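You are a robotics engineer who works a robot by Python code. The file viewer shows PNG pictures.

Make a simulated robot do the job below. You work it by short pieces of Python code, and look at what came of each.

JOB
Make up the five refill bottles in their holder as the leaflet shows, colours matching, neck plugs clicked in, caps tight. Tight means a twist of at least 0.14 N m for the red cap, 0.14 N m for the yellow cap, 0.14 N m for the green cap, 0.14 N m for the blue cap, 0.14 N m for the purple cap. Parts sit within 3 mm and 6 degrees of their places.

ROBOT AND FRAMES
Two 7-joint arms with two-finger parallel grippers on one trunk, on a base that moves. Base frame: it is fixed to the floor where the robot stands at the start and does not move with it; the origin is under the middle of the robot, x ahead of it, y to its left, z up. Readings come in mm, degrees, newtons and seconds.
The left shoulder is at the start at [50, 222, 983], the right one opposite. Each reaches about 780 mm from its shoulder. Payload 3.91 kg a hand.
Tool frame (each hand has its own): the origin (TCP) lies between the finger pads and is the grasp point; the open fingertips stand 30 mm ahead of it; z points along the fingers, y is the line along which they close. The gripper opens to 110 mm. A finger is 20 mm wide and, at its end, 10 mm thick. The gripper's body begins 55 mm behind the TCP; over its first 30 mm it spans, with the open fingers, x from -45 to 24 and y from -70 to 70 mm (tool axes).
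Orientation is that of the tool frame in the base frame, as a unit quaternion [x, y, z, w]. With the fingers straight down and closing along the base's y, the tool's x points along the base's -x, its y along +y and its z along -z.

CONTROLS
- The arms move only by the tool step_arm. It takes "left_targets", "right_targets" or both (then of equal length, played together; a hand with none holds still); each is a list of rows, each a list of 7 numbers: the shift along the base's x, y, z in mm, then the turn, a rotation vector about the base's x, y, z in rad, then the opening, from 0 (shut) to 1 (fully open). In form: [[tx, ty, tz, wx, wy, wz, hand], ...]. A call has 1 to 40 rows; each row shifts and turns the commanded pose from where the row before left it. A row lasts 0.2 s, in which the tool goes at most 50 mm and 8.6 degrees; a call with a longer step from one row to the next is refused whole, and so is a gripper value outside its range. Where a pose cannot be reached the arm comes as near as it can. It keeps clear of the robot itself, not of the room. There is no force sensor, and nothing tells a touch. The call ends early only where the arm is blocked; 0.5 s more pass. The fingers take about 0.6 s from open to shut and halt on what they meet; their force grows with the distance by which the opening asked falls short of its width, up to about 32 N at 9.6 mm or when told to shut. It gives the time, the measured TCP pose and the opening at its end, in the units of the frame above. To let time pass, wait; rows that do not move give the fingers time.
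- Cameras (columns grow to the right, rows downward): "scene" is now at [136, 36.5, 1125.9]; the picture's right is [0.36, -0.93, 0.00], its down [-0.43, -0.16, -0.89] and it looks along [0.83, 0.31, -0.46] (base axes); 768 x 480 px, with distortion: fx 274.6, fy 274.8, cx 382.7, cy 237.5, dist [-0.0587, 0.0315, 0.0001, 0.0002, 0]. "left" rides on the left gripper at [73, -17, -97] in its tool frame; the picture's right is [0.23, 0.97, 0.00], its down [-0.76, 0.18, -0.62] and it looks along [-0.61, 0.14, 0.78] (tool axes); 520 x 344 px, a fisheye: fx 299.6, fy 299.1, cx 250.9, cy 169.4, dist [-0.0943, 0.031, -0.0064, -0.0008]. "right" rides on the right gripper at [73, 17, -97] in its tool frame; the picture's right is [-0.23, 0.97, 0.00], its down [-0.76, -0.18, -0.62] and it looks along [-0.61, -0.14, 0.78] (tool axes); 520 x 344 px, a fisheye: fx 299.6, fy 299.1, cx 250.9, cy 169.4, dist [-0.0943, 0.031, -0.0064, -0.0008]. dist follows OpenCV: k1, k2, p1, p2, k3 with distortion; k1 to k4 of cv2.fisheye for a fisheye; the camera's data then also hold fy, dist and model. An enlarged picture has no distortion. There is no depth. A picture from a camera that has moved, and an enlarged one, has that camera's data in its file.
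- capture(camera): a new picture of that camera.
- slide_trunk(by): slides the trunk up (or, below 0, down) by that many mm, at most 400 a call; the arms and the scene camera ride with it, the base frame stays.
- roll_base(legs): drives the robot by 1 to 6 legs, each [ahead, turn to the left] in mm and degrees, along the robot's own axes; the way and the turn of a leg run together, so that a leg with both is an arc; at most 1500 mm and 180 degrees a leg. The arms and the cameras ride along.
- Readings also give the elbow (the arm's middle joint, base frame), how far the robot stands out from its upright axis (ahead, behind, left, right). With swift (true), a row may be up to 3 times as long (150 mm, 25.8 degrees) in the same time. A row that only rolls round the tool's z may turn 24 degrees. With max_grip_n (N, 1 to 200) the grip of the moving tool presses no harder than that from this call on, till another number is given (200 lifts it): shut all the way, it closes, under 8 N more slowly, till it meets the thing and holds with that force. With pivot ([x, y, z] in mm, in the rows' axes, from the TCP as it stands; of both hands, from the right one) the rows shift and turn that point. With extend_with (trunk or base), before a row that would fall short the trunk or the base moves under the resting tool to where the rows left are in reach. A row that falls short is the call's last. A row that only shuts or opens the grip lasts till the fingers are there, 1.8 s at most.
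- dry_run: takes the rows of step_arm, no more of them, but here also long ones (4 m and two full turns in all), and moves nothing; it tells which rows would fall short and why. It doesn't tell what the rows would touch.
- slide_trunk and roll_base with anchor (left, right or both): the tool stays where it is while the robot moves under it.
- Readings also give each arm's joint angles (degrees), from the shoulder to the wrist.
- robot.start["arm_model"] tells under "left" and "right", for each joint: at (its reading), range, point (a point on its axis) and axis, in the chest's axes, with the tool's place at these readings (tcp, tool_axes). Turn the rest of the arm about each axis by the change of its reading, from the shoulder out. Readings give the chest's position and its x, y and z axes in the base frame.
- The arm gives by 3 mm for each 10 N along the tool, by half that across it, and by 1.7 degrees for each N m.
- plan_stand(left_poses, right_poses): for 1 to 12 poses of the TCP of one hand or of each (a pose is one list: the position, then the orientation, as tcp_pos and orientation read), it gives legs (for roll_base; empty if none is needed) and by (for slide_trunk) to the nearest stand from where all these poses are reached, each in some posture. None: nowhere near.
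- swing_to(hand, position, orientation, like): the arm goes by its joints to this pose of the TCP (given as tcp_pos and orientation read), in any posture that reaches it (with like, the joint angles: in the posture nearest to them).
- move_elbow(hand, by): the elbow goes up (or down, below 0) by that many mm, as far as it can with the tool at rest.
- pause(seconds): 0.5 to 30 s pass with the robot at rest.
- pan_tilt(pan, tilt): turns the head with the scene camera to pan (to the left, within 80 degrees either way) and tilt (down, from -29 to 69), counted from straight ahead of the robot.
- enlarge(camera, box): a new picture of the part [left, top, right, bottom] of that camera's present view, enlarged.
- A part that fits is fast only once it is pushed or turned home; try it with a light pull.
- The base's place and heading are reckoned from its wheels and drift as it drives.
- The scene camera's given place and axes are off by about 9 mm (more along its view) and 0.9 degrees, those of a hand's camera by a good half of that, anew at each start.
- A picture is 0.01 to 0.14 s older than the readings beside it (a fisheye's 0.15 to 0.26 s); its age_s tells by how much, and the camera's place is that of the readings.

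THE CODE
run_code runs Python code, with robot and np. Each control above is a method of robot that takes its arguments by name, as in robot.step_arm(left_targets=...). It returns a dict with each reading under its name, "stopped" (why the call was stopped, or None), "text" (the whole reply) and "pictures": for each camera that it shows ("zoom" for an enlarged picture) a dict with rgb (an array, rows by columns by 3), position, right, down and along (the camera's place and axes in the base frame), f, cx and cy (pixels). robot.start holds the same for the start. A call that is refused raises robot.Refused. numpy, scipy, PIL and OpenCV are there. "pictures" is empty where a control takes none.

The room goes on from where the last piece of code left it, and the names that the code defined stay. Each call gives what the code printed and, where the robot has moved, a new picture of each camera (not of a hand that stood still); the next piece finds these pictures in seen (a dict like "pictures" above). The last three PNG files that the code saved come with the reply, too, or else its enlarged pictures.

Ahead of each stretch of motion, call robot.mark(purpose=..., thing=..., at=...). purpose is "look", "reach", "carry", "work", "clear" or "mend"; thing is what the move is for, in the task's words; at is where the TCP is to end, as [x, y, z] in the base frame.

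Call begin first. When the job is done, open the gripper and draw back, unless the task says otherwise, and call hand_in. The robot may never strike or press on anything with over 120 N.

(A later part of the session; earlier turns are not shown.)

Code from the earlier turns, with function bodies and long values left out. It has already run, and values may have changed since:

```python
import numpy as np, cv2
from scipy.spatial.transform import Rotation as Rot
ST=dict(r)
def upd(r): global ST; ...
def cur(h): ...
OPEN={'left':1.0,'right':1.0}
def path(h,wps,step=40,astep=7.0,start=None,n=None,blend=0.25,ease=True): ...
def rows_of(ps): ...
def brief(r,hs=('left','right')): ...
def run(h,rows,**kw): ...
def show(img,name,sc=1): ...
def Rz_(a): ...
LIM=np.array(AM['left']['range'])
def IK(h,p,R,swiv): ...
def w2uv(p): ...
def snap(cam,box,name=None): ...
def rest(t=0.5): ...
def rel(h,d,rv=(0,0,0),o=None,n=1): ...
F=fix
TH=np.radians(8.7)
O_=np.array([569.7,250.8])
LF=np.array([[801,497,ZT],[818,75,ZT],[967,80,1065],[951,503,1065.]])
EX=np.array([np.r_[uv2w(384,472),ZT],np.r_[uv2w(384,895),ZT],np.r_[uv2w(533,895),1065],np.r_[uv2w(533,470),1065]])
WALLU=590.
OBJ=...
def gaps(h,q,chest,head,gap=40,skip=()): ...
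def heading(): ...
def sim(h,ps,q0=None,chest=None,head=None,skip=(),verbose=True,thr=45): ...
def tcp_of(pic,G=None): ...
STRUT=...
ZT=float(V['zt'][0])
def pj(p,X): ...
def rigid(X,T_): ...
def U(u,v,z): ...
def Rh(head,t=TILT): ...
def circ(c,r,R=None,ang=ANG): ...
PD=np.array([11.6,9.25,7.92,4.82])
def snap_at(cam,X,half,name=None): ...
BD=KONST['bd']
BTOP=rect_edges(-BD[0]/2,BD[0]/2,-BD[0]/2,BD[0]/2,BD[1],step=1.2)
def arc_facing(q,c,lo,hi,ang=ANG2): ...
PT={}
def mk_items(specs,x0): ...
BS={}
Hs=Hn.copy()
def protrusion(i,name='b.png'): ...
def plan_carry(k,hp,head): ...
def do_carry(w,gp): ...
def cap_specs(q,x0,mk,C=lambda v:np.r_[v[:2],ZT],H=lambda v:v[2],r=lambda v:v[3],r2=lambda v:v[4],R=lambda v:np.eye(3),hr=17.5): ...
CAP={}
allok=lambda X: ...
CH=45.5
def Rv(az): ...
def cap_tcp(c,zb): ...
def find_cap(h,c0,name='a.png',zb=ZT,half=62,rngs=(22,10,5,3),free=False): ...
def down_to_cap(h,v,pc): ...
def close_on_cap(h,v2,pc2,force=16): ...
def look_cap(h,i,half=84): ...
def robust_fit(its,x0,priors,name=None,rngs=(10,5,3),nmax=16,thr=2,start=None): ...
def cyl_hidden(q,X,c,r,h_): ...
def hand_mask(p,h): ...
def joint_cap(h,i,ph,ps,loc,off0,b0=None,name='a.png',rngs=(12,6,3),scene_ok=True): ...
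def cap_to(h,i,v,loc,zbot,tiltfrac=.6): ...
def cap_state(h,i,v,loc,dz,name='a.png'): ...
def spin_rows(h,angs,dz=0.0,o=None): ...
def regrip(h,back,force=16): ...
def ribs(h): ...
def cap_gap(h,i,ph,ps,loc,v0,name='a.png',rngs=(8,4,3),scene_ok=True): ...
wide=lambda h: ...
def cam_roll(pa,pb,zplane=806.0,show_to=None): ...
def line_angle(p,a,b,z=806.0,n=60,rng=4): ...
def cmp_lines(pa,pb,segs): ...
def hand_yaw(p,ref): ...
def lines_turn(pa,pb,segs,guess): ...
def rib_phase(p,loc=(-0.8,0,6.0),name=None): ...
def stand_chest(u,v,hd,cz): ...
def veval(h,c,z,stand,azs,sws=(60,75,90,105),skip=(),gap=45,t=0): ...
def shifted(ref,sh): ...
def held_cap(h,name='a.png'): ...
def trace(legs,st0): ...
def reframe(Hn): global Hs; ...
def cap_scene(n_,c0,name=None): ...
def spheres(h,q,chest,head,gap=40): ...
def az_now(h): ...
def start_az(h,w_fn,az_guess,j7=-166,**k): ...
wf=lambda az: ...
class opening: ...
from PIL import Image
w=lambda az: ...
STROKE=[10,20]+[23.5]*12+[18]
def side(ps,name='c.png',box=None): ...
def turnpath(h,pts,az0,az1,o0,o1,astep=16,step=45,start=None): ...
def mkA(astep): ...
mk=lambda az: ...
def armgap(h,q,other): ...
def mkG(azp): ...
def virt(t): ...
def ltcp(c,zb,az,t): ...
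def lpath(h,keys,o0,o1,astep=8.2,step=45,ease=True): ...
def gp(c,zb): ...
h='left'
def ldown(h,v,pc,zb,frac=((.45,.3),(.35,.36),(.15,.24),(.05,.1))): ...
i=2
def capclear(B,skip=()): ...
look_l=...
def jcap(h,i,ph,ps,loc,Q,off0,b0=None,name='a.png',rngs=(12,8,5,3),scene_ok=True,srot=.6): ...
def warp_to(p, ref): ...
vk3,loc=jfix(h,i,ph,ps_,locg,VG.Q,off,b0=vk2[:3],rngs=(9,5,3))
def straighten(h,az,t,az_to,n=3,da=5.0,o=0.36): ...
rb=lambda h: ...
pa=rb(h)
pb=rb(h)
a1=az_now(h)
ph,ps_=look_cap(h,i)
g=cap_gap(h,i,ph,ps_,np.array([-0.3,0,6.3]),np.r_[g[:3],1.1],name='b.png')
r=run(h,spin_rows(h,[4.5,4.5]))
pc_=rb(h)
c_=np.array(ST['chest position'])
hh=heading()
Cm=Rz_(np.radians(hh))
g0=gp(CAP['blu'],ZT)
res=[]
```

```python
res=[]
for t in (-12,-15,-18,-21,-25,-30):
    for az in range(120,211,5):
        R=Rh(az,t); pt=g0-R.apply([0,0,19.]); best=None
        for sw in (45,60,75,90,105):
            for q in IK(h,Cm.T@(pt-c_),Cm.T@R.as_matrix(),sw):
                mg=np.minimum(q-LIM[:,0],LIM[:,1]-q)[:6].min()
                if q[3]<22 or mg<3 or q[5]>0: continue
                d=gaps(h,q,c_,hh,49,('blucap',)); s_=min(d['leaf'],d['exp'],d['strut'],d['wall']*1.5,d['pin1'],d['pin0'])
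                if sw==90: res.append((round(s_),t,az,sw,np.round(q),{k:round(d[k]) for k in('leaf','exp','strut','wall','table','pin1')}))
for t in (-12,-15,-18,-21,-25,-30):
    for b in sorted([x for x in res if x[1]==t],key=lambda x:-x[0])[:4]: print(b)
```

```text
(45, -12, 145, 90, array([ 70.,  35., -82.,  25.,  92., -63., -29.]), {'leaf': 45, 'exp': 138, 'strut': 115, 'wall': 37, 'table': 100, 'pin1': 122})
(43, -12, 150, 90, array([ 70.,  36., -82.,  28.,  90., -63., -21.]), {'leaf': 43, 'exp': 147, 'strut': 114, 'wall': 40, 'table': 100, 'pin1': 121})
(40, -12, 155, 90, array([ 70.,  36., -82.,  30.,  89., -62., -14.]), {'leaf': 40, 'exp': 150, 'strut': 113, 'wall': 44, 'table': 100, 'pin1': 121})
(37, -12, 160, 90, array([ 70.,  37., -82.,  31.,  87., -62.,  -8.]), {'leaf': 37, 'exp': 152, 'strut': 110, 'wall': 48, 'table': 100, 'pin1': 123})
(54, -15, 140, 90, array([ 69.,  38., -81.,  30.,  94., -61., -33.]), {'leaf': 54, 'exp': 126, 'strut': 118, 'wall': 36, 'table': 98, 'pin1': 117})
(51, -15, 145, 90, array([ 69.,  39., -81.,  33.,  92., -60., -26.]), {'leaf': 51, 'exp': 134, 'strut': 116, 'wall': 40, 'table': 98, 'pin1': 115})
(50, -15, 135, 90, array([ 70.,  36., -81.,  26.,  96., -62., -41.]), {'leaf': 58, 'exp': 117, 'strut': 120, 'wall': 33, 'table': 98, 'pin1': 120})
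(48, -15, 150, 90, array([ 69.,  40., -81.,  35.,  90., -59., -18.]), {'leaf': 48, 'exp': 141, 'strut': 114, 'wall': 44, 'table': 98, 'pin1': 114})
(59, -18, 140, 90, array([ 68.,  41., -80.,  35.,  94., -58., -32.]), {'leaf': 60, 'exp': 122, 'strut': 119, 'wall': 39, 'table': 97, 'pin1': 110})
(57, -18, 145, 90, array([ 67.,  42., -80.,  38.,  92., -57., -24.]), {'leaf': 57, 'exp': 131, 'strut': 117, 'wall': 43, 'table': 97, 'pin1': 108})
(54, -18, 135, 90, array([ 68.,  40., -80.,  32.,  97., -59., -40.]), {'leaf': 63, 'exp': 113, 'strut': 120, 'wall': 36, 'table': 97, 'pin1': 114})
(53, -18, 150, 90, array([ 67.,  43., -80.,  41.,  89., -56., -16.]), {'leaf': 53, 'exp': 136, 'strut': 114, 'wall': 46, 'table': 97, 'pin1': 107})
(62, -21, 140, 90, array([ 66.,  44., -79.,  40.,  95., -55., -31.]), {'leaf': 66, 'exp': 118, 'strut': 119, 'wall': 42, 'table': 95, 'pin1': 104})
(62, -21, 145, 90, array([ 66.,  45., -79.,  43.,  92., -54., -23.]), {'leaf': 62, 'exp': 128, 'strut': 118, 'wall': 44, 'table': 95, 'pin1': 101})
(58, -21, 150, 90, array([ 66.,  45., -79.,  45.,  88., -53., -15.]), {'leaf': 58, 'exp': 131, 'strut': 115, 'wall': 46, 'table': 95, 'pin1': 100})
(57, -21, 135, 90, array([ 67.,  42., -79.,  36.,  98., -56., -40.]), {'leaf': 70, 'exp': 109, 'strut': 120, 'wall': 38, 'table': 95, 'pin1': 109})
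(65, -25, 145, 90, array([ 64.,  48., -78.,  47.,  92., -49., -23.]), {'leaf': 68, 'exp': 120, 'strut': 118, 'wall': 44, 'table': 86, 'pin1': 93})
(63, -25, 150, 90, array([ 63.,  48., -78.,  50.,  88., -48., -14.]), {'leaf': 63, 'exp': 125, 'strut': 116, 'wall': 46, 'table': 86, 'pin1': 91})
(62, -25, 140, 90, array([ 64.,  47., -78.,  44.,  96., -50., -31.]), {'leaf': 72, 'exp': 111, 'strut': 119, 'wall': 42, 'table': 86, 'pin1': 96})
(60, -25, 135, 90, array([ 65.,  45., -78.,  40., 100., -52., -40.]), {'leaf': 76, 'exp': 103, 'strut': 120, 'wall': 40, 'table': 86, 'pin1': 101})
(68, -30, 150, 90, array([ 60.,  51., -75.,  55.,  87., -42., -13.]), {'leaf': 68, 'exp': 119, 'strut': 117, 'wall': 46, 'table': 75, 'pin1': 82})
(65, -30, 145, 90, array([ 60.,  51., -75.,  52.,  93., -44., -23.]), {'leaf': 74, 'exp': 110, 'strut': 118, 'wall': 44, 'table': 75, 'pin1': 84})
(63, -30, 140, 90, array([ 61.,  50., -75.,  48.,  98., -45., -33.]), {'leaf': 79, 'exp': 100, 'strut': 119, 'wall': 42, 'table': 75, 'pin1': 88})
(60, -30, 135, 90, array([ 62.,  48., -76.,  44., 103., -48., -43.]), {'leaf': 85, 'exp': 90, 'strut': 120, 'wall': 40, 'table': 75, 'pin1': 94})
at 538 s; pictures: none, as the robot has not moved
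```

```python
T_B=-18; azb=148; i=3
p_,R_=cur(h); s=p_+R_.apply([0,0,19.]); a0=az_now(h)-360; print(w2uv(s[:2]),s,a0)
g0=gp(CAP['blu'],ZT); Rb=Rh(azb,T_B); gh=g0-Rb.apply([0,0,46.])
Uz=lambda u,v,z: np.r_[U(u,v,0)[:2],z]
keys=[(s,a0,0),(s+[0,0,36],a0+18,0),(Uz(92,40,945),a0+55,0),(Uz(150,190,955),a0+130,-4),(Uz(250,292,960),a0+190,-10),(Uz(390,292,945),azb-14,-16),(Uz(470,262,910),azb-2,T_B),(gh,azb,T_B)]
A=lpath(h,keys,.39,.45,astep=8.3,step=45); A[0]=(p_,R_,.39)
q,mg,wo,err=sim(h,A[:6],skip=('blucap',),thr=70)
q,mg,wo,err=sim(h,A+[(g0-Rb.apply([0,0,19.]),Rb,.45)],skip=('blucap','sock2'),thr=90)
print(len(A)); print(robot.dry_run(left_targets=rows_of(A)[:40])['text'])
s0=gp(PT[3],897.5)
for azs in (215,230):
    B=lpath(h,[(g0,azb,T_B),(g0-Rb.apply([0,0,35.]),azb,T_B),(Uz(455,268,905),azb+2,T_B),(Uz(370,292,955),azb+8,T_B),(Uz(235,275,968),azb+25,T_B),(Uz(135,150,970),azb+50,T_B),(np.r_[s0[:2]+[8,45],962],azs-8,T_B),(np.r_[s0[:2]+[1,5],948],azs-1,T_B),(s0,azs,T_B)],.26,.26,astep=8.3,step=45)
    print(azs,capclear(B,('sock3','blucap'))); q1,*_=sim(h,B,q0=q,skip=('blucap',),thr=70)
    s1=gp(PT[3],861); C=[B[-1]]+lpath(h,[(s1,azs,T_B),(s1-[0,0,1.3],azs-160,T_B)],.26,.26); q2,*_=sim(h,C,q0=q1,skip=('blucap','sock3'),thr=50)
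    D_=lpath(h,[(s1,azs-160,T_B),(s1,azs-140,0),(s1,232,0)],.36,.36); q3,*_=sim(h,D_,q0=q2,skip=('blucap','sock3'),thr=30)
E_=lpath(h,[(s1,232,0),(s1,232-330,0)],.26,.26); q4,*_=sim(h,E_,q0=q3,skip=('blucap','sock3'),thr=30)
print('arms',armgap(h,q1,'right'),armgap(h,q4,'right'))
```

```text
[84.12 -0.43] [649.82 268.17 885.7 ] -98.51173440598023
rows 5 end q [  90.   20. -102.  115.   85.  -79. -131.] swiv 83 margins [80. 40. 40. 29. 79. 36.  9.] err 0.0 {'sock1': (34, 0), 'sock2': (-1, 0), 'sock3': (36, 0)}
rows 35 end q [ 74.  43. -99.  40. 105. -51. -20.] swiv 75 margins [77. 40. 40. 11. 59. 35.  9.] err 0.0 {'leaf': (39, 31), 'wall': (45, 34), 'sock0': (44, 10), 'sock1': (34, 0), 'sock3': (36, 0)}
35
every row is in reach
215 (np.float64(19.2), 'sock2')
rows 19 end q [ 84.  -2. -99.  95.  75. -98. 151.] swiv 88 margins [74. 21. 41. -3. 60. 16. 21.] err 0.0 {'leaf': (35, 3), 'wall': (47, 0), 'sock0': (62, 13), 'sock1': (57, 15), 'sock2': (32, 18), 'sock3': (29, 18), 'sock4': (33, 18)}
rows 23 end q [  91.   16. -113.  101.   95.  -51.  -25.] swiv 74 margins [77. 21. 32. 32. 69. 19. 21.] err 0.0 {'sock2': (11, 4), 'sock4': (14, 3)}
rows 28 end q [ 102.   -0. -122.   96.  101.  -57.  160.] swiv 58 margins [68. 23. 25. 43. 63. 52. 12.] err 0.0 {'sock2': (6, 22), 'sock4': (9, 22)}
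230 (np.float64(19.2), 'sock2')
rows 19 end q [  84.   -3.  -98.   91.   78. -100.  163.] swiv 89 margins [74. 20. 41. -3. 60. 14.  9.] err 0.0 {'leaf': (35, 3), 'wall': (47, 0), 'sock0': (62, 13), 'sock1': (57, 15), 'sock2': (35, 18), 'sock3': (29, 18), 'sock4': (36, 18)}
rows 23 end q [  93.   16. -115.  105.   88.  -48.   -3.] swiv 72 margins [76. 19. 31. 32. 76. 17.  9.] err 0.0 {'sock2': (11, 6), 'sock4': (14, 5)}
rows 25 end q [ 101.    0. -121.   96.   99.  -58.  160.] swiv 60 margins [69. 23. 26. 39. 65. 52. 12.] err 0.0 {'sock2': (6, 19), 'sock4': (9, 19)}
rows 42 end q [  94.    4. -114.   96.   92.  -66. -169.] swiv 71 margins [69. 24. 26. 48. 65. 49.  3.] err 0.0 {'sock2': (11, 4), 'sock4': (14, 4)}
arms 14.417616534803024 48.410261134742186
at 538 s; pictures: scene
```

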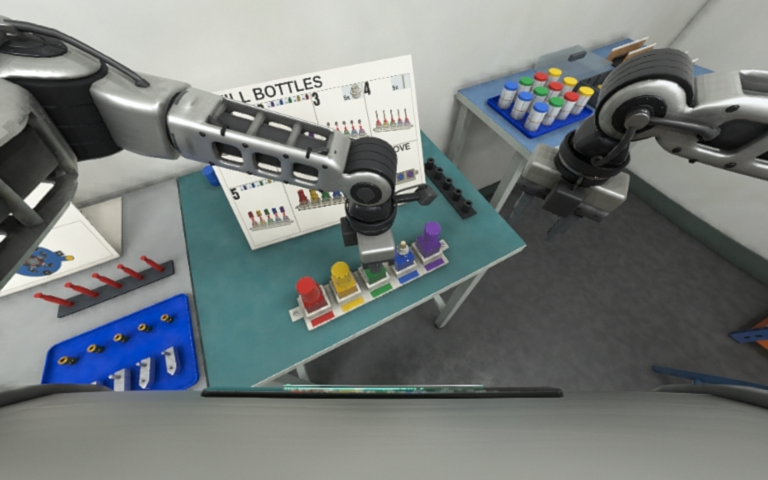

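```python
p=snap('scene',[150,40,450,300]); q_=F(p); im=p['rgb'].copy()
def line(im,q_,a,b,col): 
    uv=pj(q_,np.linspace(a,b,30))
    for x in uv: cv2.circle(im,(int(x[0]),int(x[1])),1,col,-1)
for k in range(4): line(im,q_,LF[k],LF[(k+1)%4],(255,0,255))
line(im,q_,Uz(590,150,ZT),Uz(590,420,ZT),(255,0,0))
for x in pj(q_,circ(np.r_[CAP['blu'][:2],ZT+45],15)[0]): cv2.circle(im,(int(x[0]),int(x[1])),1,(0,255,0),-1)
show(im,'a.png')
keys=[(s,a0,0),(s+[0,0,36],a0+18,0),(Uz(92,40,945),a0+55,0),(Uz(155,190,945),a0+130,-2),(Uz(255,300,940),a0+190,-6),(Uz(390,305,925),azb-14,-15),(Uz(468,274,900),azb-2,T_B),(gh,azb,T_B)]
A=lpath(h,keys,.39,.45,astep=8.3,step=45); A[0]=(p_,R_,.39)
q,mg,wo,err=sim(h,A+[(g0-Rb.apply([0,0,19.]),Rb,.45)],skip=('blucap','sock2'),thr=90)
for azs in (215,228):
    def mkB(g0,azs=azs): return lpath(h,[(g0,azb,T_B),(g0-Rb.apply([0,0,28.])+[-6,4,0],azb,T_B),(Uz(455,280,890),azb+1,T_B),(Uz(370,305,915),azb+5,T_B+3),(Uz(250,280,930),azb+20,T_B+9),(Uz(160,160,955),azb+48,T_B+7),(np.r_[s0[:2]+[14,48],964],azs-10,T_B+1),(np.r_[s0[:2]+[1,5],949],azs-1,T_B),(s0,azs,T_B)],0,0,astep=8.3,step=45)
    B=mkB(g0); print(azs,capclear(B,('sock3','blucap'))); q1,*_=sim(h,[(b[0],b[1],.26) for b in B],q0=q,skip=('blucap',),thr=70)
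Ar=path('right',[(np.array([555,-60,990.]),None,0.45)],n=8); qr,*_=sim('right',Ar)
qs_=ST['right_joint angles']; ST['right_joint angles']=list(qr); print('arms',armgap(h,q1,'right'),armgap(h,q4,'right')); ST['right_joint angles']=qs_
```

```text
rows 35 end q [  74.   43. -100.   40.  105.  -51.  -20.] swiv 74 margins [78. 40. 40. 11. 59. 35.  9.] err 0.0 {'leaf': (51, 31), 'wall': (45, 34), 'sock0': (40, 11), 'sock1': (34, 0), 'sock3': (36, 0), 'pin1': (67, 27)}
215 (np.float64(19.2), 'sock2')
rows 20 end q [  86.   -2. -100.   95.   76.  -96.  152.] swiv 86 margins [78. 21. 40.  7. 60. 18. 20.] err 0.0 {'leaf': (50, 3), 'wall': (48, 0), 'sock0': (59, 14), 'sock1': (56, 15), 'sock2': (32, 19), 'sock3': (29, 19), 'sock4': (33, 19), 'pin1': (51, 6)}
228 (np.float64(19.9), 'sock2')
rows 19 end q [  85.   -3. -100.   91.   80.  -98.  162.] swiv 87 margins [78. 20. 39.  7. 60. 16. 10.] err 0.0 {'leaf': (50, 3), 'wall': (49, 0), 'sock0': (59, 13), 'sock1': (55, 14), 'sock2': (34, 18), 'sock3': (29, 18), 'sock4': (36, 18), 'pin1': (51, 6)}
rows 8 end q [ 72.  79. -75. 122. -94.  89.  74.] swiv 91 margins [97. 68. 71. 19. 67. 23. 81.] err 0.0 {}
arms 94.58656908006444 131.65891496661155
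at 538 s; pictures: a.png
```

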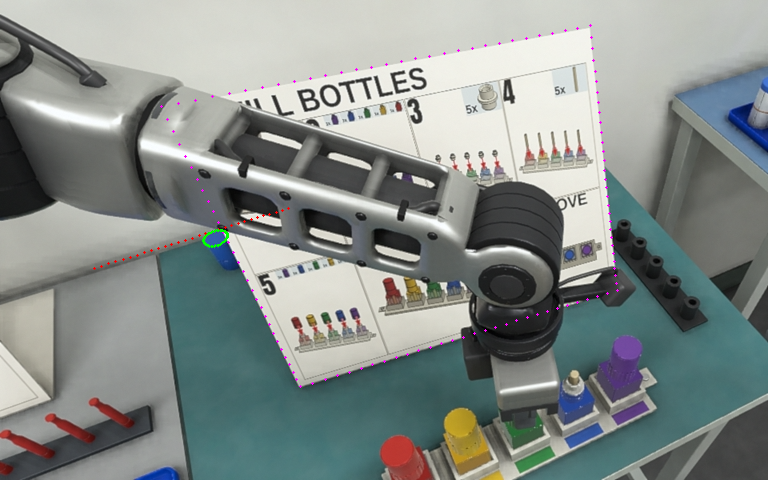

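```python
rowsL=rows_of(A)
for k,x in enumerate(rowsL): x[6]=0.39 if k<5 else 0.45
rowsR=rows_of(Ar); rowsR=[[0,0,0,0,0,0,0.45]]*2+rowsR; rowsR+= [[0,0,0,0,0,0,0.45]]*(len(rowsL)-len(rowsR))
t=robot.dry_run(left_targets=rowsL,right_targets=rowsR)['text']; print(t); assert 'every row' in t
robot.mark(purpose='clear',thing='green cap',at=[float(x) for x in p_+[0,0,36]])
run(h,rel(h,(0,0,0),o=0.39))
robot.mark(purpose='reach',thing='blue cap',at=[float(x) for x in g0-Rb.apply([0,0,19.])])
r=upd(robot.step_arm(left_targets=rowsL,right_targets=rowsR)); OPEN['left']=0.45; OPEN['right']=0.45; brief(r); rest()
v,pc=find_cap(h,np.r_[CAP['blu'][:2]],free=True)
```

```text
every row is in reach
left [649.7, 268.3, 904.6] [-0.65, 0.76, -0.001, 0.0] gap 42.9 q [86.0, 16.9, -107.9, 109.5, 79.7, -73.3, -165.7] elb [740.6, 528.5, 1179.7]
t 539.0 chest [326.8, 361.5, 1205.9] stopped None
left [1018.2, 588.4, 896.9] [0.274, 0.949, -0.042, 0.152] gap 50.0 q [81.8, 50.4, -102.7, 53.2, 101.6, -54.0, -13.5] elb [704.8, 696.3, 1167.4]
right [556.6, -60.3, 989.2] [0.906, -0.423, -0.003, -0.006] gap 49.2 q [72.5, 78.4, -75.2, 121.4, -93.7, 89.4, 74.0] elb [284.8, -162.2, 1180.3]
t 546.4 chest [327.3, 360.8, 1200.0] stopped None
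cap [1034.2   577.64  799.71   15.27   16.01] n=129 inl=93 rms=0.50 in tool [-3.26 -0.05 56.78]
at 547 s; pictures: scene, right, left, a.png
```

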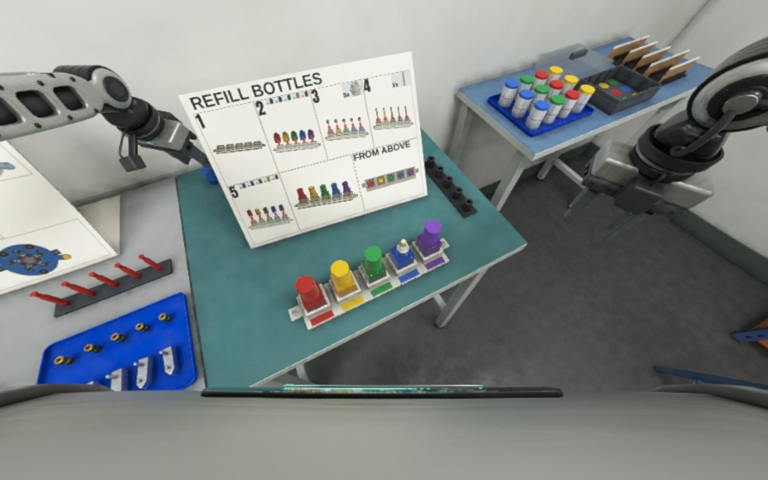

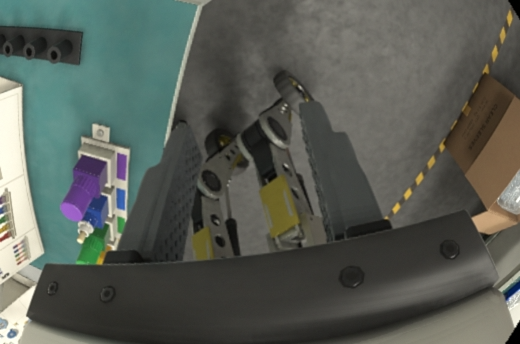

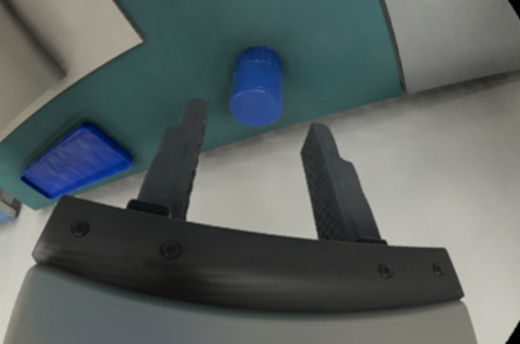

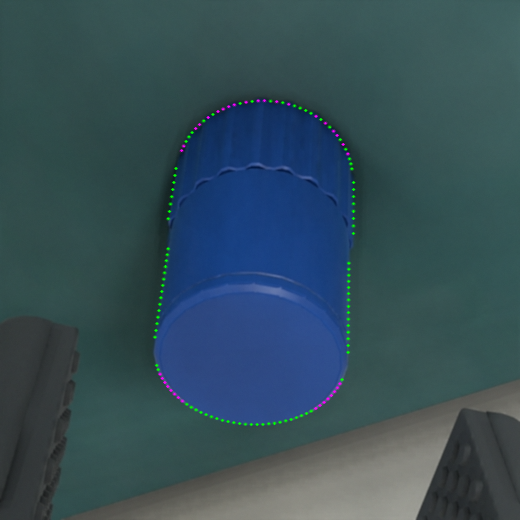

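```python
v2,pc2=ldown(h,v,pc,801.0)
```

```text
d [ 12.52  -7.8  -44.65]
left [1031.2, 579.7, 852.7] [0.276, 0.948, -0.044, 0.151] gap 50.0 q [74.6, 42.4, -99.3, 39.3, 104.8, -51.7, -20.9] elb [715.6, 662.5, 1134.2]
t 548.1 chest [327.3, 360.9, 1200.0] stopped None
cap [1033.55  578.33  801.57   15.01   15.78] n=129 inl=100 rms=0.53 in tool [-2.09 -0.46  7.6 ]
grip point in tool [ 1.29 -0.53 18.06] closing axis slope 0.3330812889651904
at 549 s; pictures: scene, left, b.png
```

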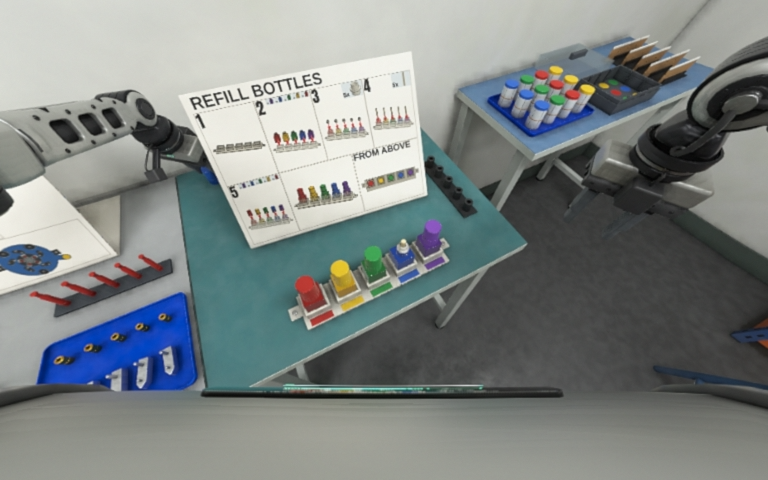

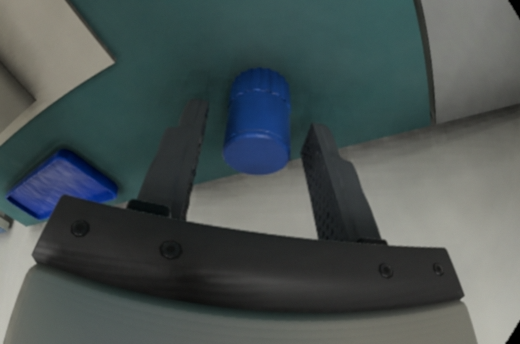

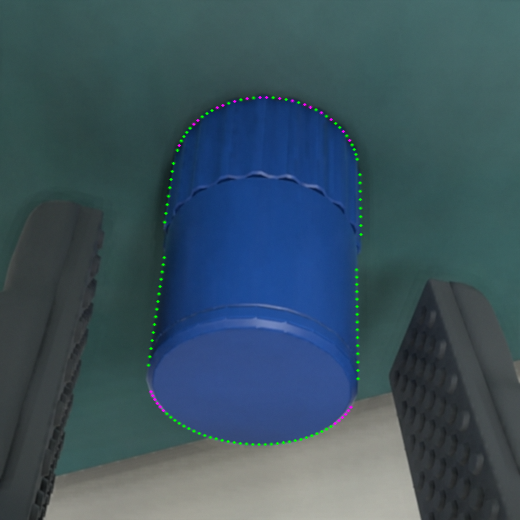

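```python
st=tcp_of(pc2); l=st[1].inv().apply(gp(v2,v2[2])-st[0])-[0,0,19]; e=st[1].apply(l*[.8,.8,.6])
r=run(h,rel(h,e)+rel(h,(0,0,0),o=0.0),max_grip_n=24); rest(); brief(ST,(h,))
v3,pc3=find_cap(h,v2,zb=v2[2],name='b.png',half=76,rngs=(10,6,3),free=True)
VB=virt(T_B); sv=VB.tcp_of(pc3); locb=sv[1].inv().apply(v3[:3]+[0,0,CH]-sv[0]); print(locb,VB.loc, np.degrees(sv[1].apply([0,0,-1])[:2]))
OBJ.pop('blucap',None); azs=228
p_,R_=cur(h); s0=gp(PT[3],897.5)+[-1.5,0.5,0]; B=mkB(p_+R_.apply([0,0,19.]),azs); B[0]=(p_,R_,0)
print(capclear(B,('sock3',))); q1,mg,wo,err=sim(h,[(b[0],b[1],.26) for b in B],thr=70); print(robot.dry_run(left_targets=rows_of(B))['text']); print(np.round([b[0] for b in B]))
```

```text
left [1030.9, 581.2, 851.9] [0.276, 0.948, -0.043, 0.151] gap 29.7 q [74.7, 42.9, -99.4, 40.2, 104.5, -51.6, -20.4] elb [712.1, 662.7, 1135.9]
t 549.7 chest [327.4, 360.8, 1200.0] stopped None
left [1030.9, 580.9, 851.6] [0.276, 0.948, -0.043, 0.151] gap 29.7 q [74.7, 42.8, -99.4, 40.1, 104.6, -51.6, -20.5] elb [715.5, 664.9, 1139.0]
t 550.2 chest [327.4, 360.8, 1200.0] stopped None
cap [1033.83  578.14  800.96   15.02   15.7 ] n=102 inl=79 rms=0.52 in tool [-2.87 -0.09  8.17]
[-5.25 -0.09  6.89] [-5.87  0.    7.07] [-0.13 -0.37]
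(np.float64(19.7), 'sock2')
rows 19 end q [ 86.  -3. -99.  92.  81. -98. 162.] swiv 86 margins [77. 20. 40.  6. 60. 16. 10.] err 0.0 {'leaf': (50, 3), 'wall': (47, 0), 'sock0': (58, 13), 'sock1': (55, 14), 'sock2': (34, 18), 'sock3': (28, 18), 'sock4': (36, 18), 'pin1': (50, 6)}
every row is in reach
[[1031.  581.  852.]
 [1024.  586.  869.]
 [1001.  597.  892.]
 [ 964.  607.  909.]
 [ 926.  614.  922.]
 [ 887.  617.  932.]
 [ 847.  612.  938.]
 [ 807.  597.  943.]
 [ 773.  577.  948.]
 [ 748.  552.  954.]
 [ 726.  517.  962.]
 [ 708.  477.  969.]
 [ 696.  437.  974.]
 [ 688.  397.  977.]
 [ 683.  356.  979.]
 [ 678.  314.  981.]
 [ 672.  273.  982.]
 [ 662.  233.  979.]
 [ 655.  208.  965.]
 [ 655.  205.  950.]]
at 550 s; pictures: scene, left, b.png
```

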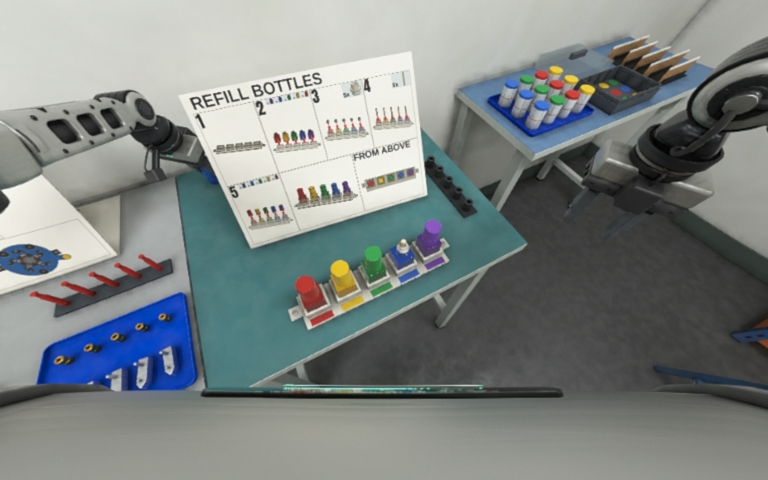

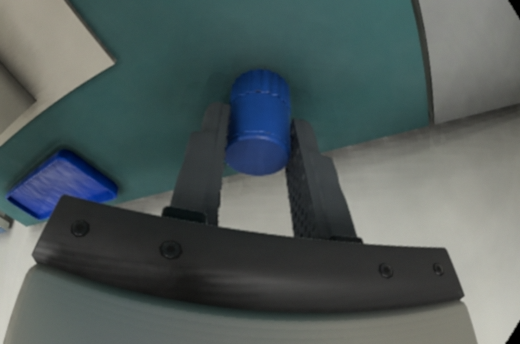

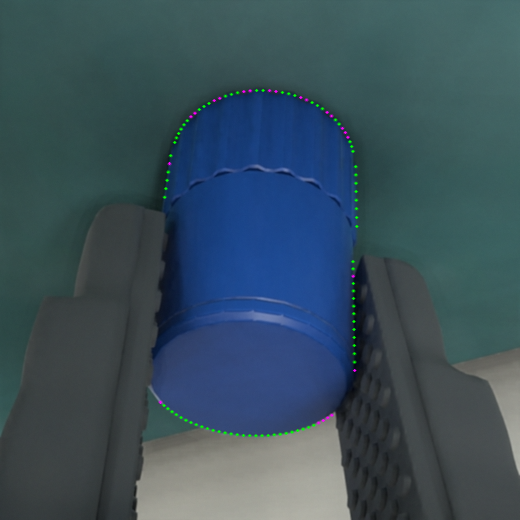

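```python
robot.mark(purpose='carry',thing='blue cap',at=[float(x) for x in ltcp(PT[3],861.5,azs,T_B)])
r=run(h,rows_of(B)); rest()
ph,ps_=look_l(h,i,90)
vj,loc=jcap(h,i,ph,ps_,locb,VB.Q,(-2,1,1))
```

```text
left [652.9, 201.8, 951.4] [-0.401, 0.902, 0.067, 0.142] gap 29.7 q [85.2, -3.7, -99.3, 90.9, 79.8, -98.3, 162.0] elb [712.5, 423.8, 1176.7]
t 554.4 chest [327.1, 361.3, 1206.1] stopped None
Traceback (most recent call last):
  File "code322", line 3, in <module>
    ph,ps_=look_l(h,i,90)
           ~~~~~~^^^^^^^^
  File "code304", line 19, in <lambda>
    look_l=lambda h,i,half=84:(snap_at(h,cur(h)[0]+cur(h)[1].apply([0,0,19.])+[0,0,-43],half),snap_at('scene',PT[i]+[0,0,10],40))
                               ~~~~~~~^^^^^^^^^^^^^^^^^^^^^^^^^^^^^^^^^^^^^^^^^^^^^^^^^^^^^^^
  File "code121", line 15, in snap_at
    return snap(cam,[c[0]-half*k,c[1]-half,c[0]+half*k,c[1]+half],name)
  File "code23", line 4, in snap
    r=robot.enlarge(camera=cam,box=[float(b) for b in box]); p=dict(r['pictures']['zoom']); p['cam']=cam
Refused: -10.182029358432203 is not a number from 0 to 344
at 555 s; pictures: scene, left
```

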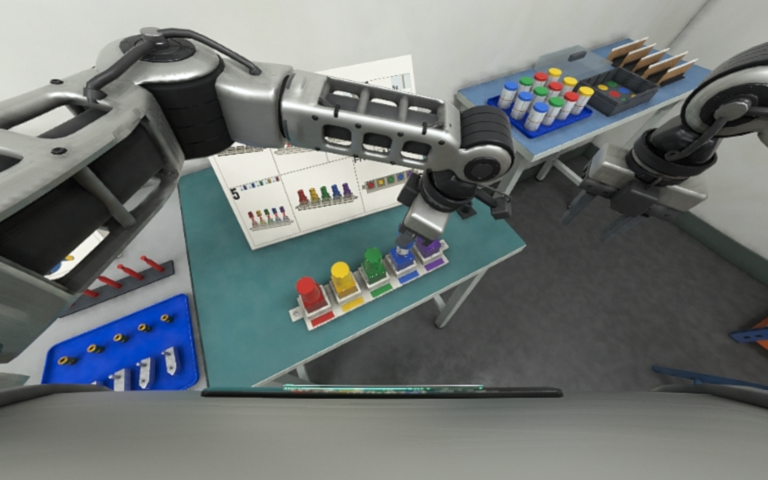

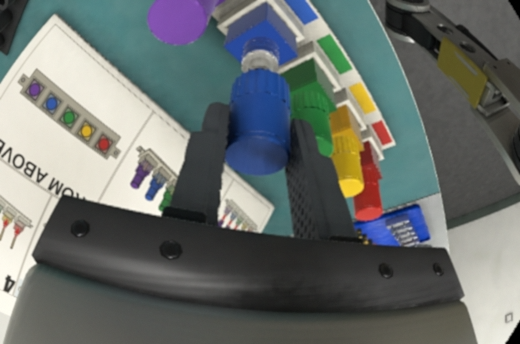

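```python
look_b=lambda:(snap('left',[172,2,358,188]),snap_at('scene',PT[3]+[0,0,10],40))
ph,ps_=look_b()
vj,loc=jcap(h,i,ph,ps_,locb,VB.Q,(-2,1,1))
vj2,_=jfix(h,i,ph,ps_,locb,VB.Q,vj[8:11],name='b.png')
```

```text
bottle [660.22 208.69   8.75] cap [657.05 205.82 898.33] tilt [1.13 0.12] off [-1.83  1.19  2.81] rot [-0.6  -0.03 -0.19] in tool [-4.49 -0.54  6.76] (391, 457) sd [0.1  0.12 0.23 0.48 0.23]
to axis [3.18 2.88] above shoulder 46.96
bottle [660.23 208.67   8.7 ] cap [656.94 206.42 898.54] tilt [1.22 0.43] off [-1.75  1.54  2.64] rot [-0.86  0.01 -0.25] in tool [-5.29 -0.11  6.73] (303, 358) sd [0.14 0.16 0.28 0.19 0.18]
to axis [3.29 2.25] above shoulder 47.17
at 555 s; pictures: a.png, b.png
```

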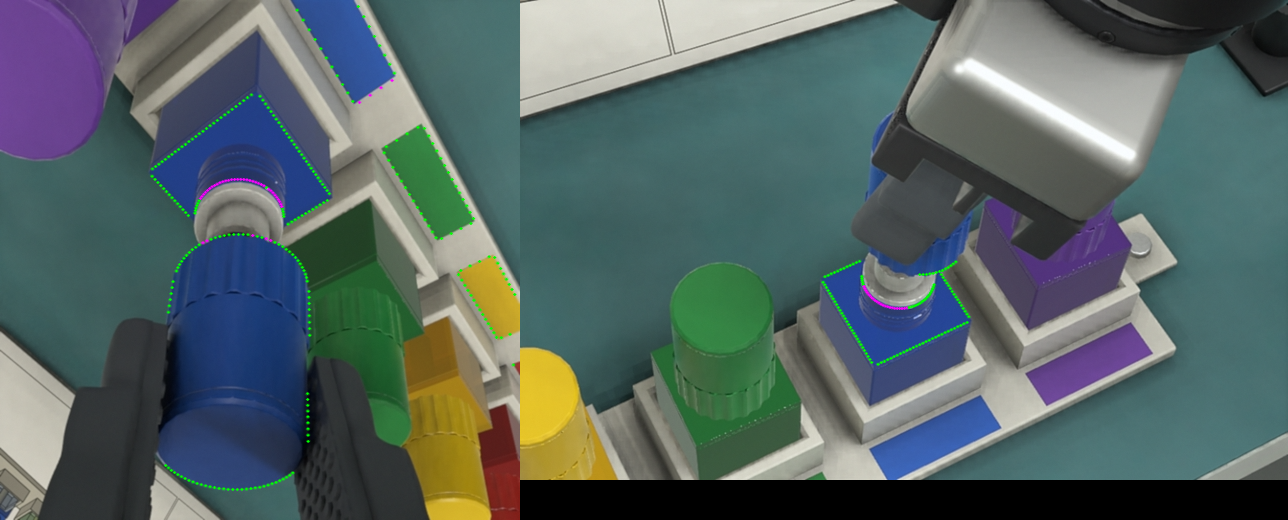

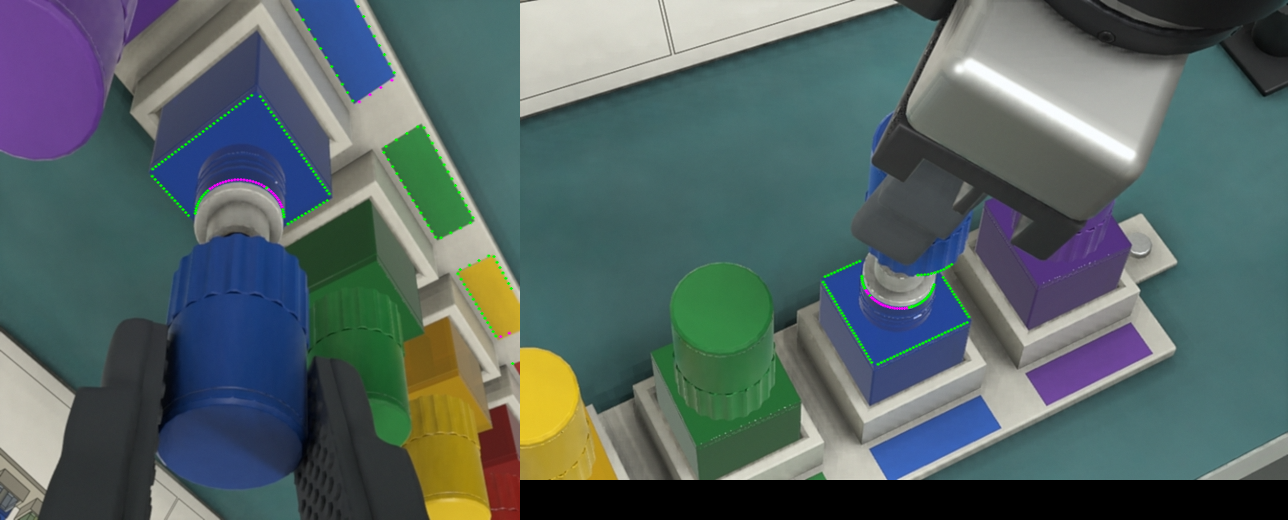

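```python
pz=snap('left',[232,35,290,93]); qz=F(pz); im=pz['rgb'].copy(); im2=im.copy()
piv=vj[3:6]; Rr=Rot.from_rotvec(np.radians(vj[11:14])).as_matrix(); Hh=lambda X:(X-piv)@Rr.T+piv+vj[8:11]
for z_,col in ((BS[3][2]+BD[2],(255,0,255)),(BS[3][2]+BD[2]+3,(0,255,0))):
    for x in pj(qz,Hh(circ(np.r_[vj[:2],z_],PD[0])[0])): cv2.circle(im2,(int(x[0]),int(x[1])),1,col,-1)
for x in pj(qz,Hh(rigid(*BTOP)(np.r_[vj[:2],BS[3][2],vj[2]])[0])): cv2.circle(im2,(int(x[0]),int(x[1])),1,(255,255,0),-1)
g_=lambda a:np.clip((a/255.)**.7*255,0,255).astype(np.uint8)
show(np.hstack([g_(im),g_(im2)]),'c.png'); print(BS[3],PT[3],PD)
```

```text
[660.   208.64 806.73   8.61] [660.   208.64 879.03] [11.6   9.25  7.92  4.82]
at 555 s; pictures: c.png
```

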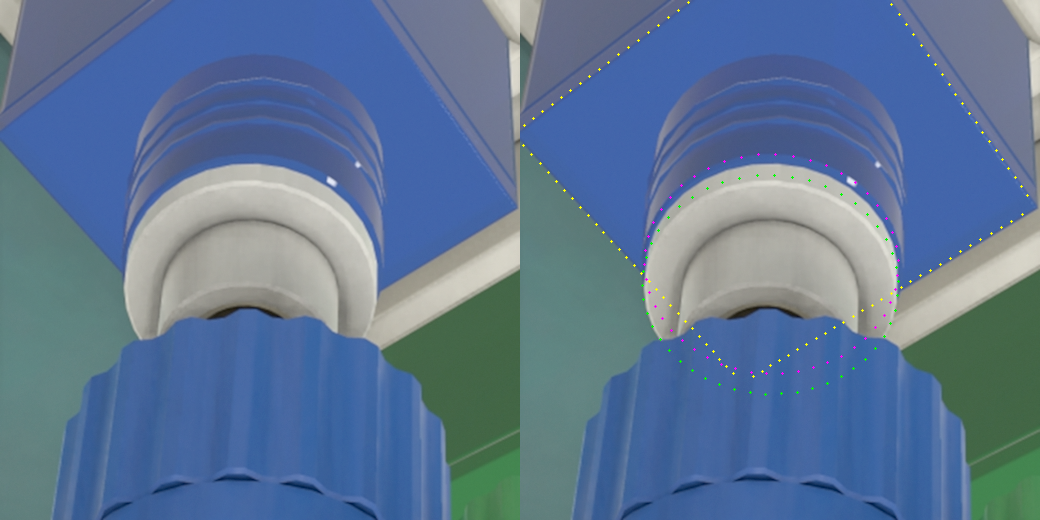

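```python
def walk(o,name,depth=0):
    if isinstance(o,dict):
        if 'rgb' in o and 'position' in o: yield name,o
        elif depth<2:
            for k,v in list(o.items()): yield from walk(v,name+'['+repr(k)+']',depth+1)
    elif isinstance(o,(list,tuple)) and depth<2 and len(o)<60:
        for k,v in enumerate(o): yield from walk(v,name+'[%d]'%k,depth+1)
PICS=[]; ids=set()
for n,o in list(globals().items()):
    if n in('PICS','NS','__builtins__'): continue
    for nm,p in walk(o,n):
        if id(p['rgb']) not in ids: ids.add(id(p['rgb'])); PICS.append((nm,p))
print(len(PICS))
th=[]
for k,(nm,p) in enumerate(PICS):
    t_=cv2.resize(p['rgb'],(160,110),interpolation=cv2.INTER_AREA).copy(); cv2.putText(t_,'%d %s'%(k,nm[:14]),(2,12),0,.42,(255,0,0),1); th.append(t_)
while len(th)%10: th.append(0*th[0])
Image.fromarray(np.vstack([np.hstack(th[k:k+10]) for k in range(0,len(th),10)])).save('c.png')
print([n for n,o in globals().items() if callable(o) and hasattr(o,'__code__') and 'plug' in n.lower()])
```

```text
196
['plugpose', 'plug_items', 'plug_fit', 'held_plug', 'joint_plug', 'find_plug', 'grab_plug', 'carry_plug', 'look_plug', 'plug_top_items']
at 555 s; pictures: none, as the robot has not moved
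```

```python
S_=np.vstack([np.hstack(th[k:k+10]) for k in range(0,len(th),10)]); print(S_.shape)
Image.fromarray(S_[:1100]).save('d.png'); Image.fromarray(S_[1100:]).save('e.png')
```

```text
(2200, 1600, 3)
at 555 s; pictures: d.png, e.png
```

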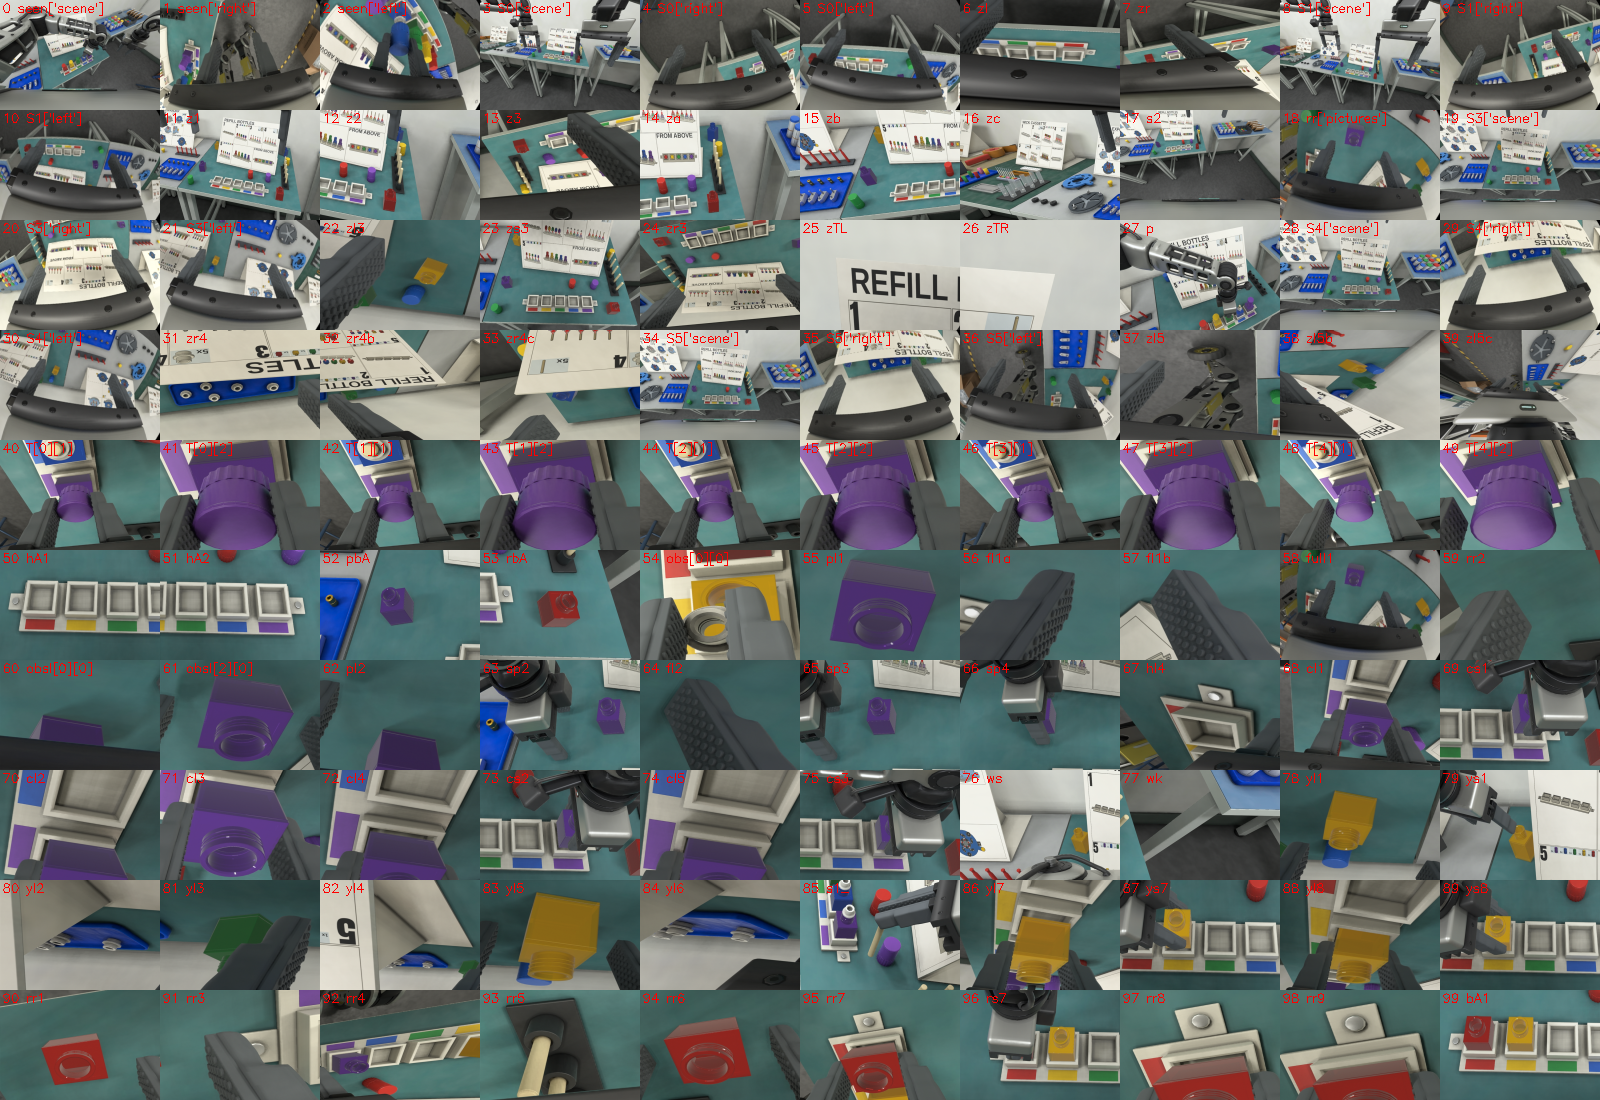

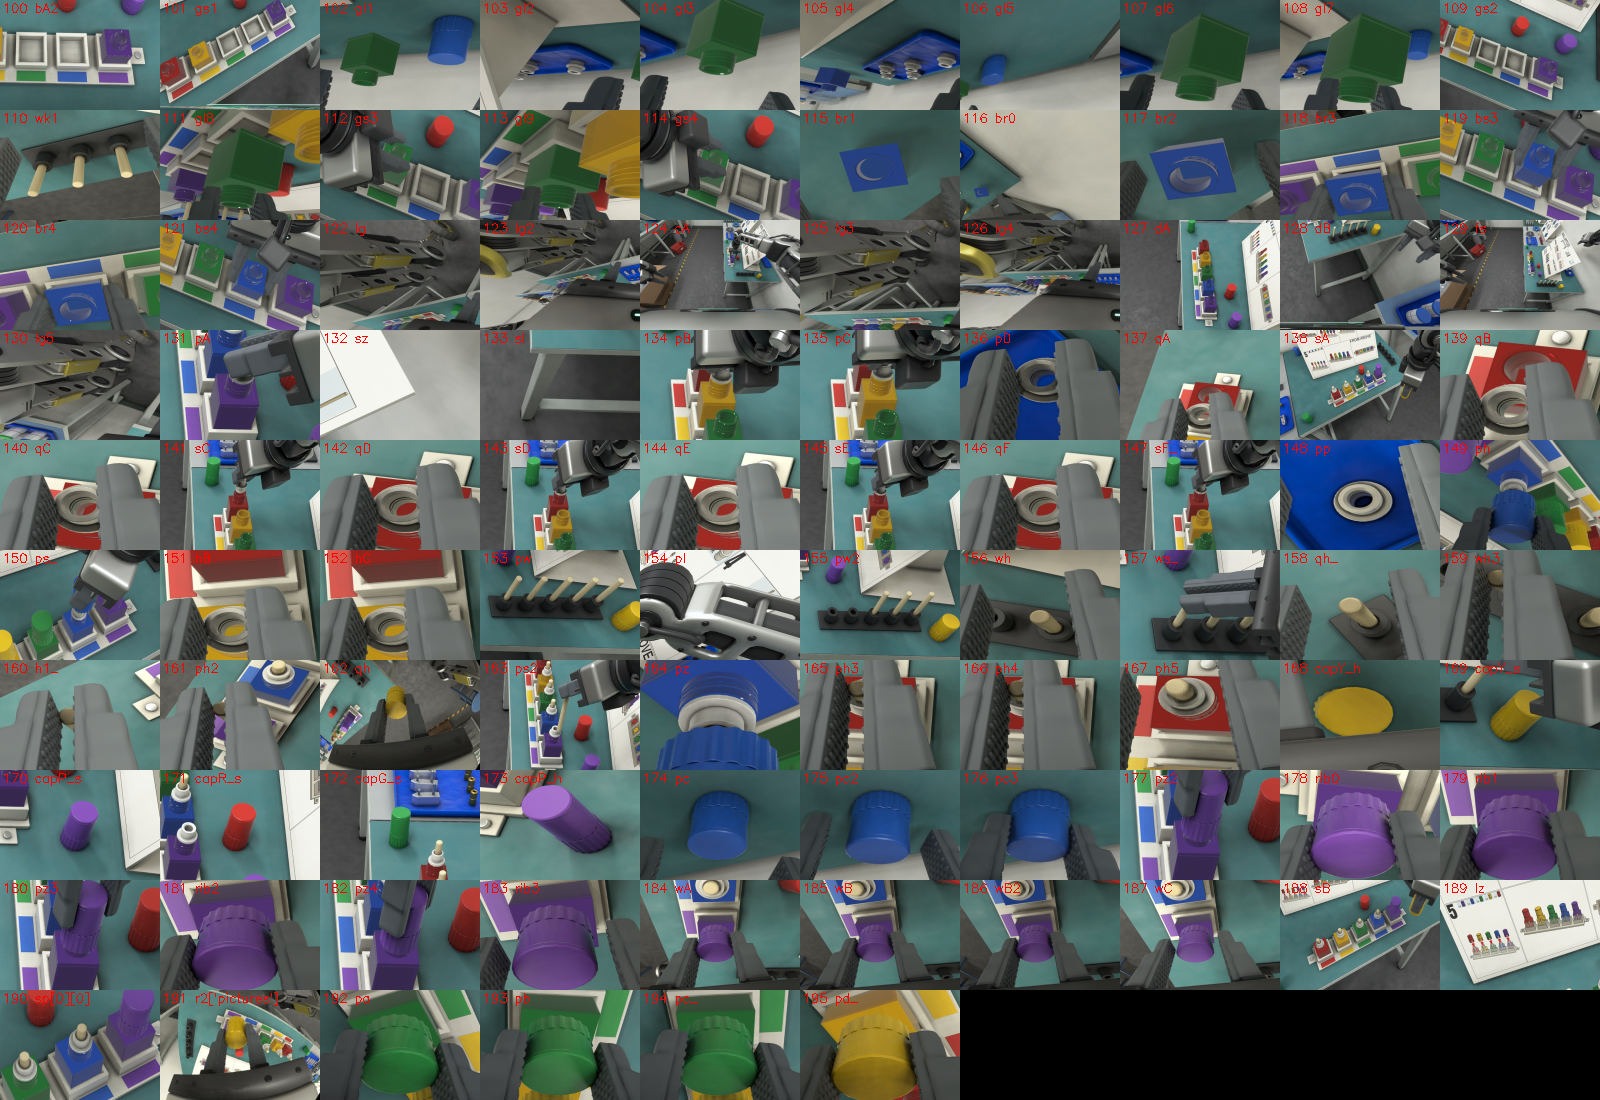

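```python
def flange_h(p,j,name=None,off=(0,0,0)):
    q=F(p); off=np.array(off,float); x0=np.r_[PT[j][:2]+off[:2],Hs[3],0.]; zb=BS[j][2]+off[2]; X,T_=BTOP
    m=lambda v: rigid(X,T_)(np.r_[v[:2],zb,v[2]]); P0,T0_=m(x0); nr=np.c_[T0_[:,1],-T0_[:,0],0*T0_[:,0]]
    mk=lambda P: cyl_hidden(q,P,np.r_[x0[:2],zb+45],13,22)&cyl_hidden(q,P,np.r_[x0[:2],zb+45],9,43)
    sp=[(q,'chroma',m,lambda P: mk(P)&(((q['position']-P)*nr).sum(1)<-3)),(q,'chroma',m,lambda P: mk(P)&(((q['position']-P)*nr).sum(1)>15))]
    sp.append((q,'lum',lambda v,a=arc_facing(q,np.r_[x0[:2],866],0,70):circ(np.r_[v[:2],zb+BD[2]+v[3]],PD[0],None,a),allok))
    v,sd,info=robust_fit(mk_items(sp,x0),x0,lambda v:(v-x0)/[2,2,3,2],name,(7,4,2)); print(j,np.round(v,2),np.round(sd[3],2),info); return v
for k,js in ((188,(0,1,2,3)),(190,(2,3))):
    print(PICS[k][0],PICS[k][1]['f'])
    for j in js: flange_h(PICS[k][1],j,name='f%d_%d.png'%(k,j) if k==190 else None)
p=PICS[190][1]; Image.fromarray(p['rgb']).resize((1536,960),Image.LANCZOS).save('d.png')
```

```text
sB 808.0
0 [633.01 392.04   9.03   1.83] 0.32 (132, 133)
1 [642.16 330.75   8.99   0.69] 0.35 (104, 105)
2 [651.23 268.96   8.75   1.77] 0.32 (129, 130)
3 [660.39 208.67   9.     1.04] 0.29 (120, 122)
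sp[0][0] 2529.1
2 [652.06 268.41   9.03  -3.62] 0.15 (66, 131)
3 [660.88 208.36   9.12  -1.57] 0.14 (46, 122)
at 555 s; pictures: f190_2.png, f190_3.png, d.png
```

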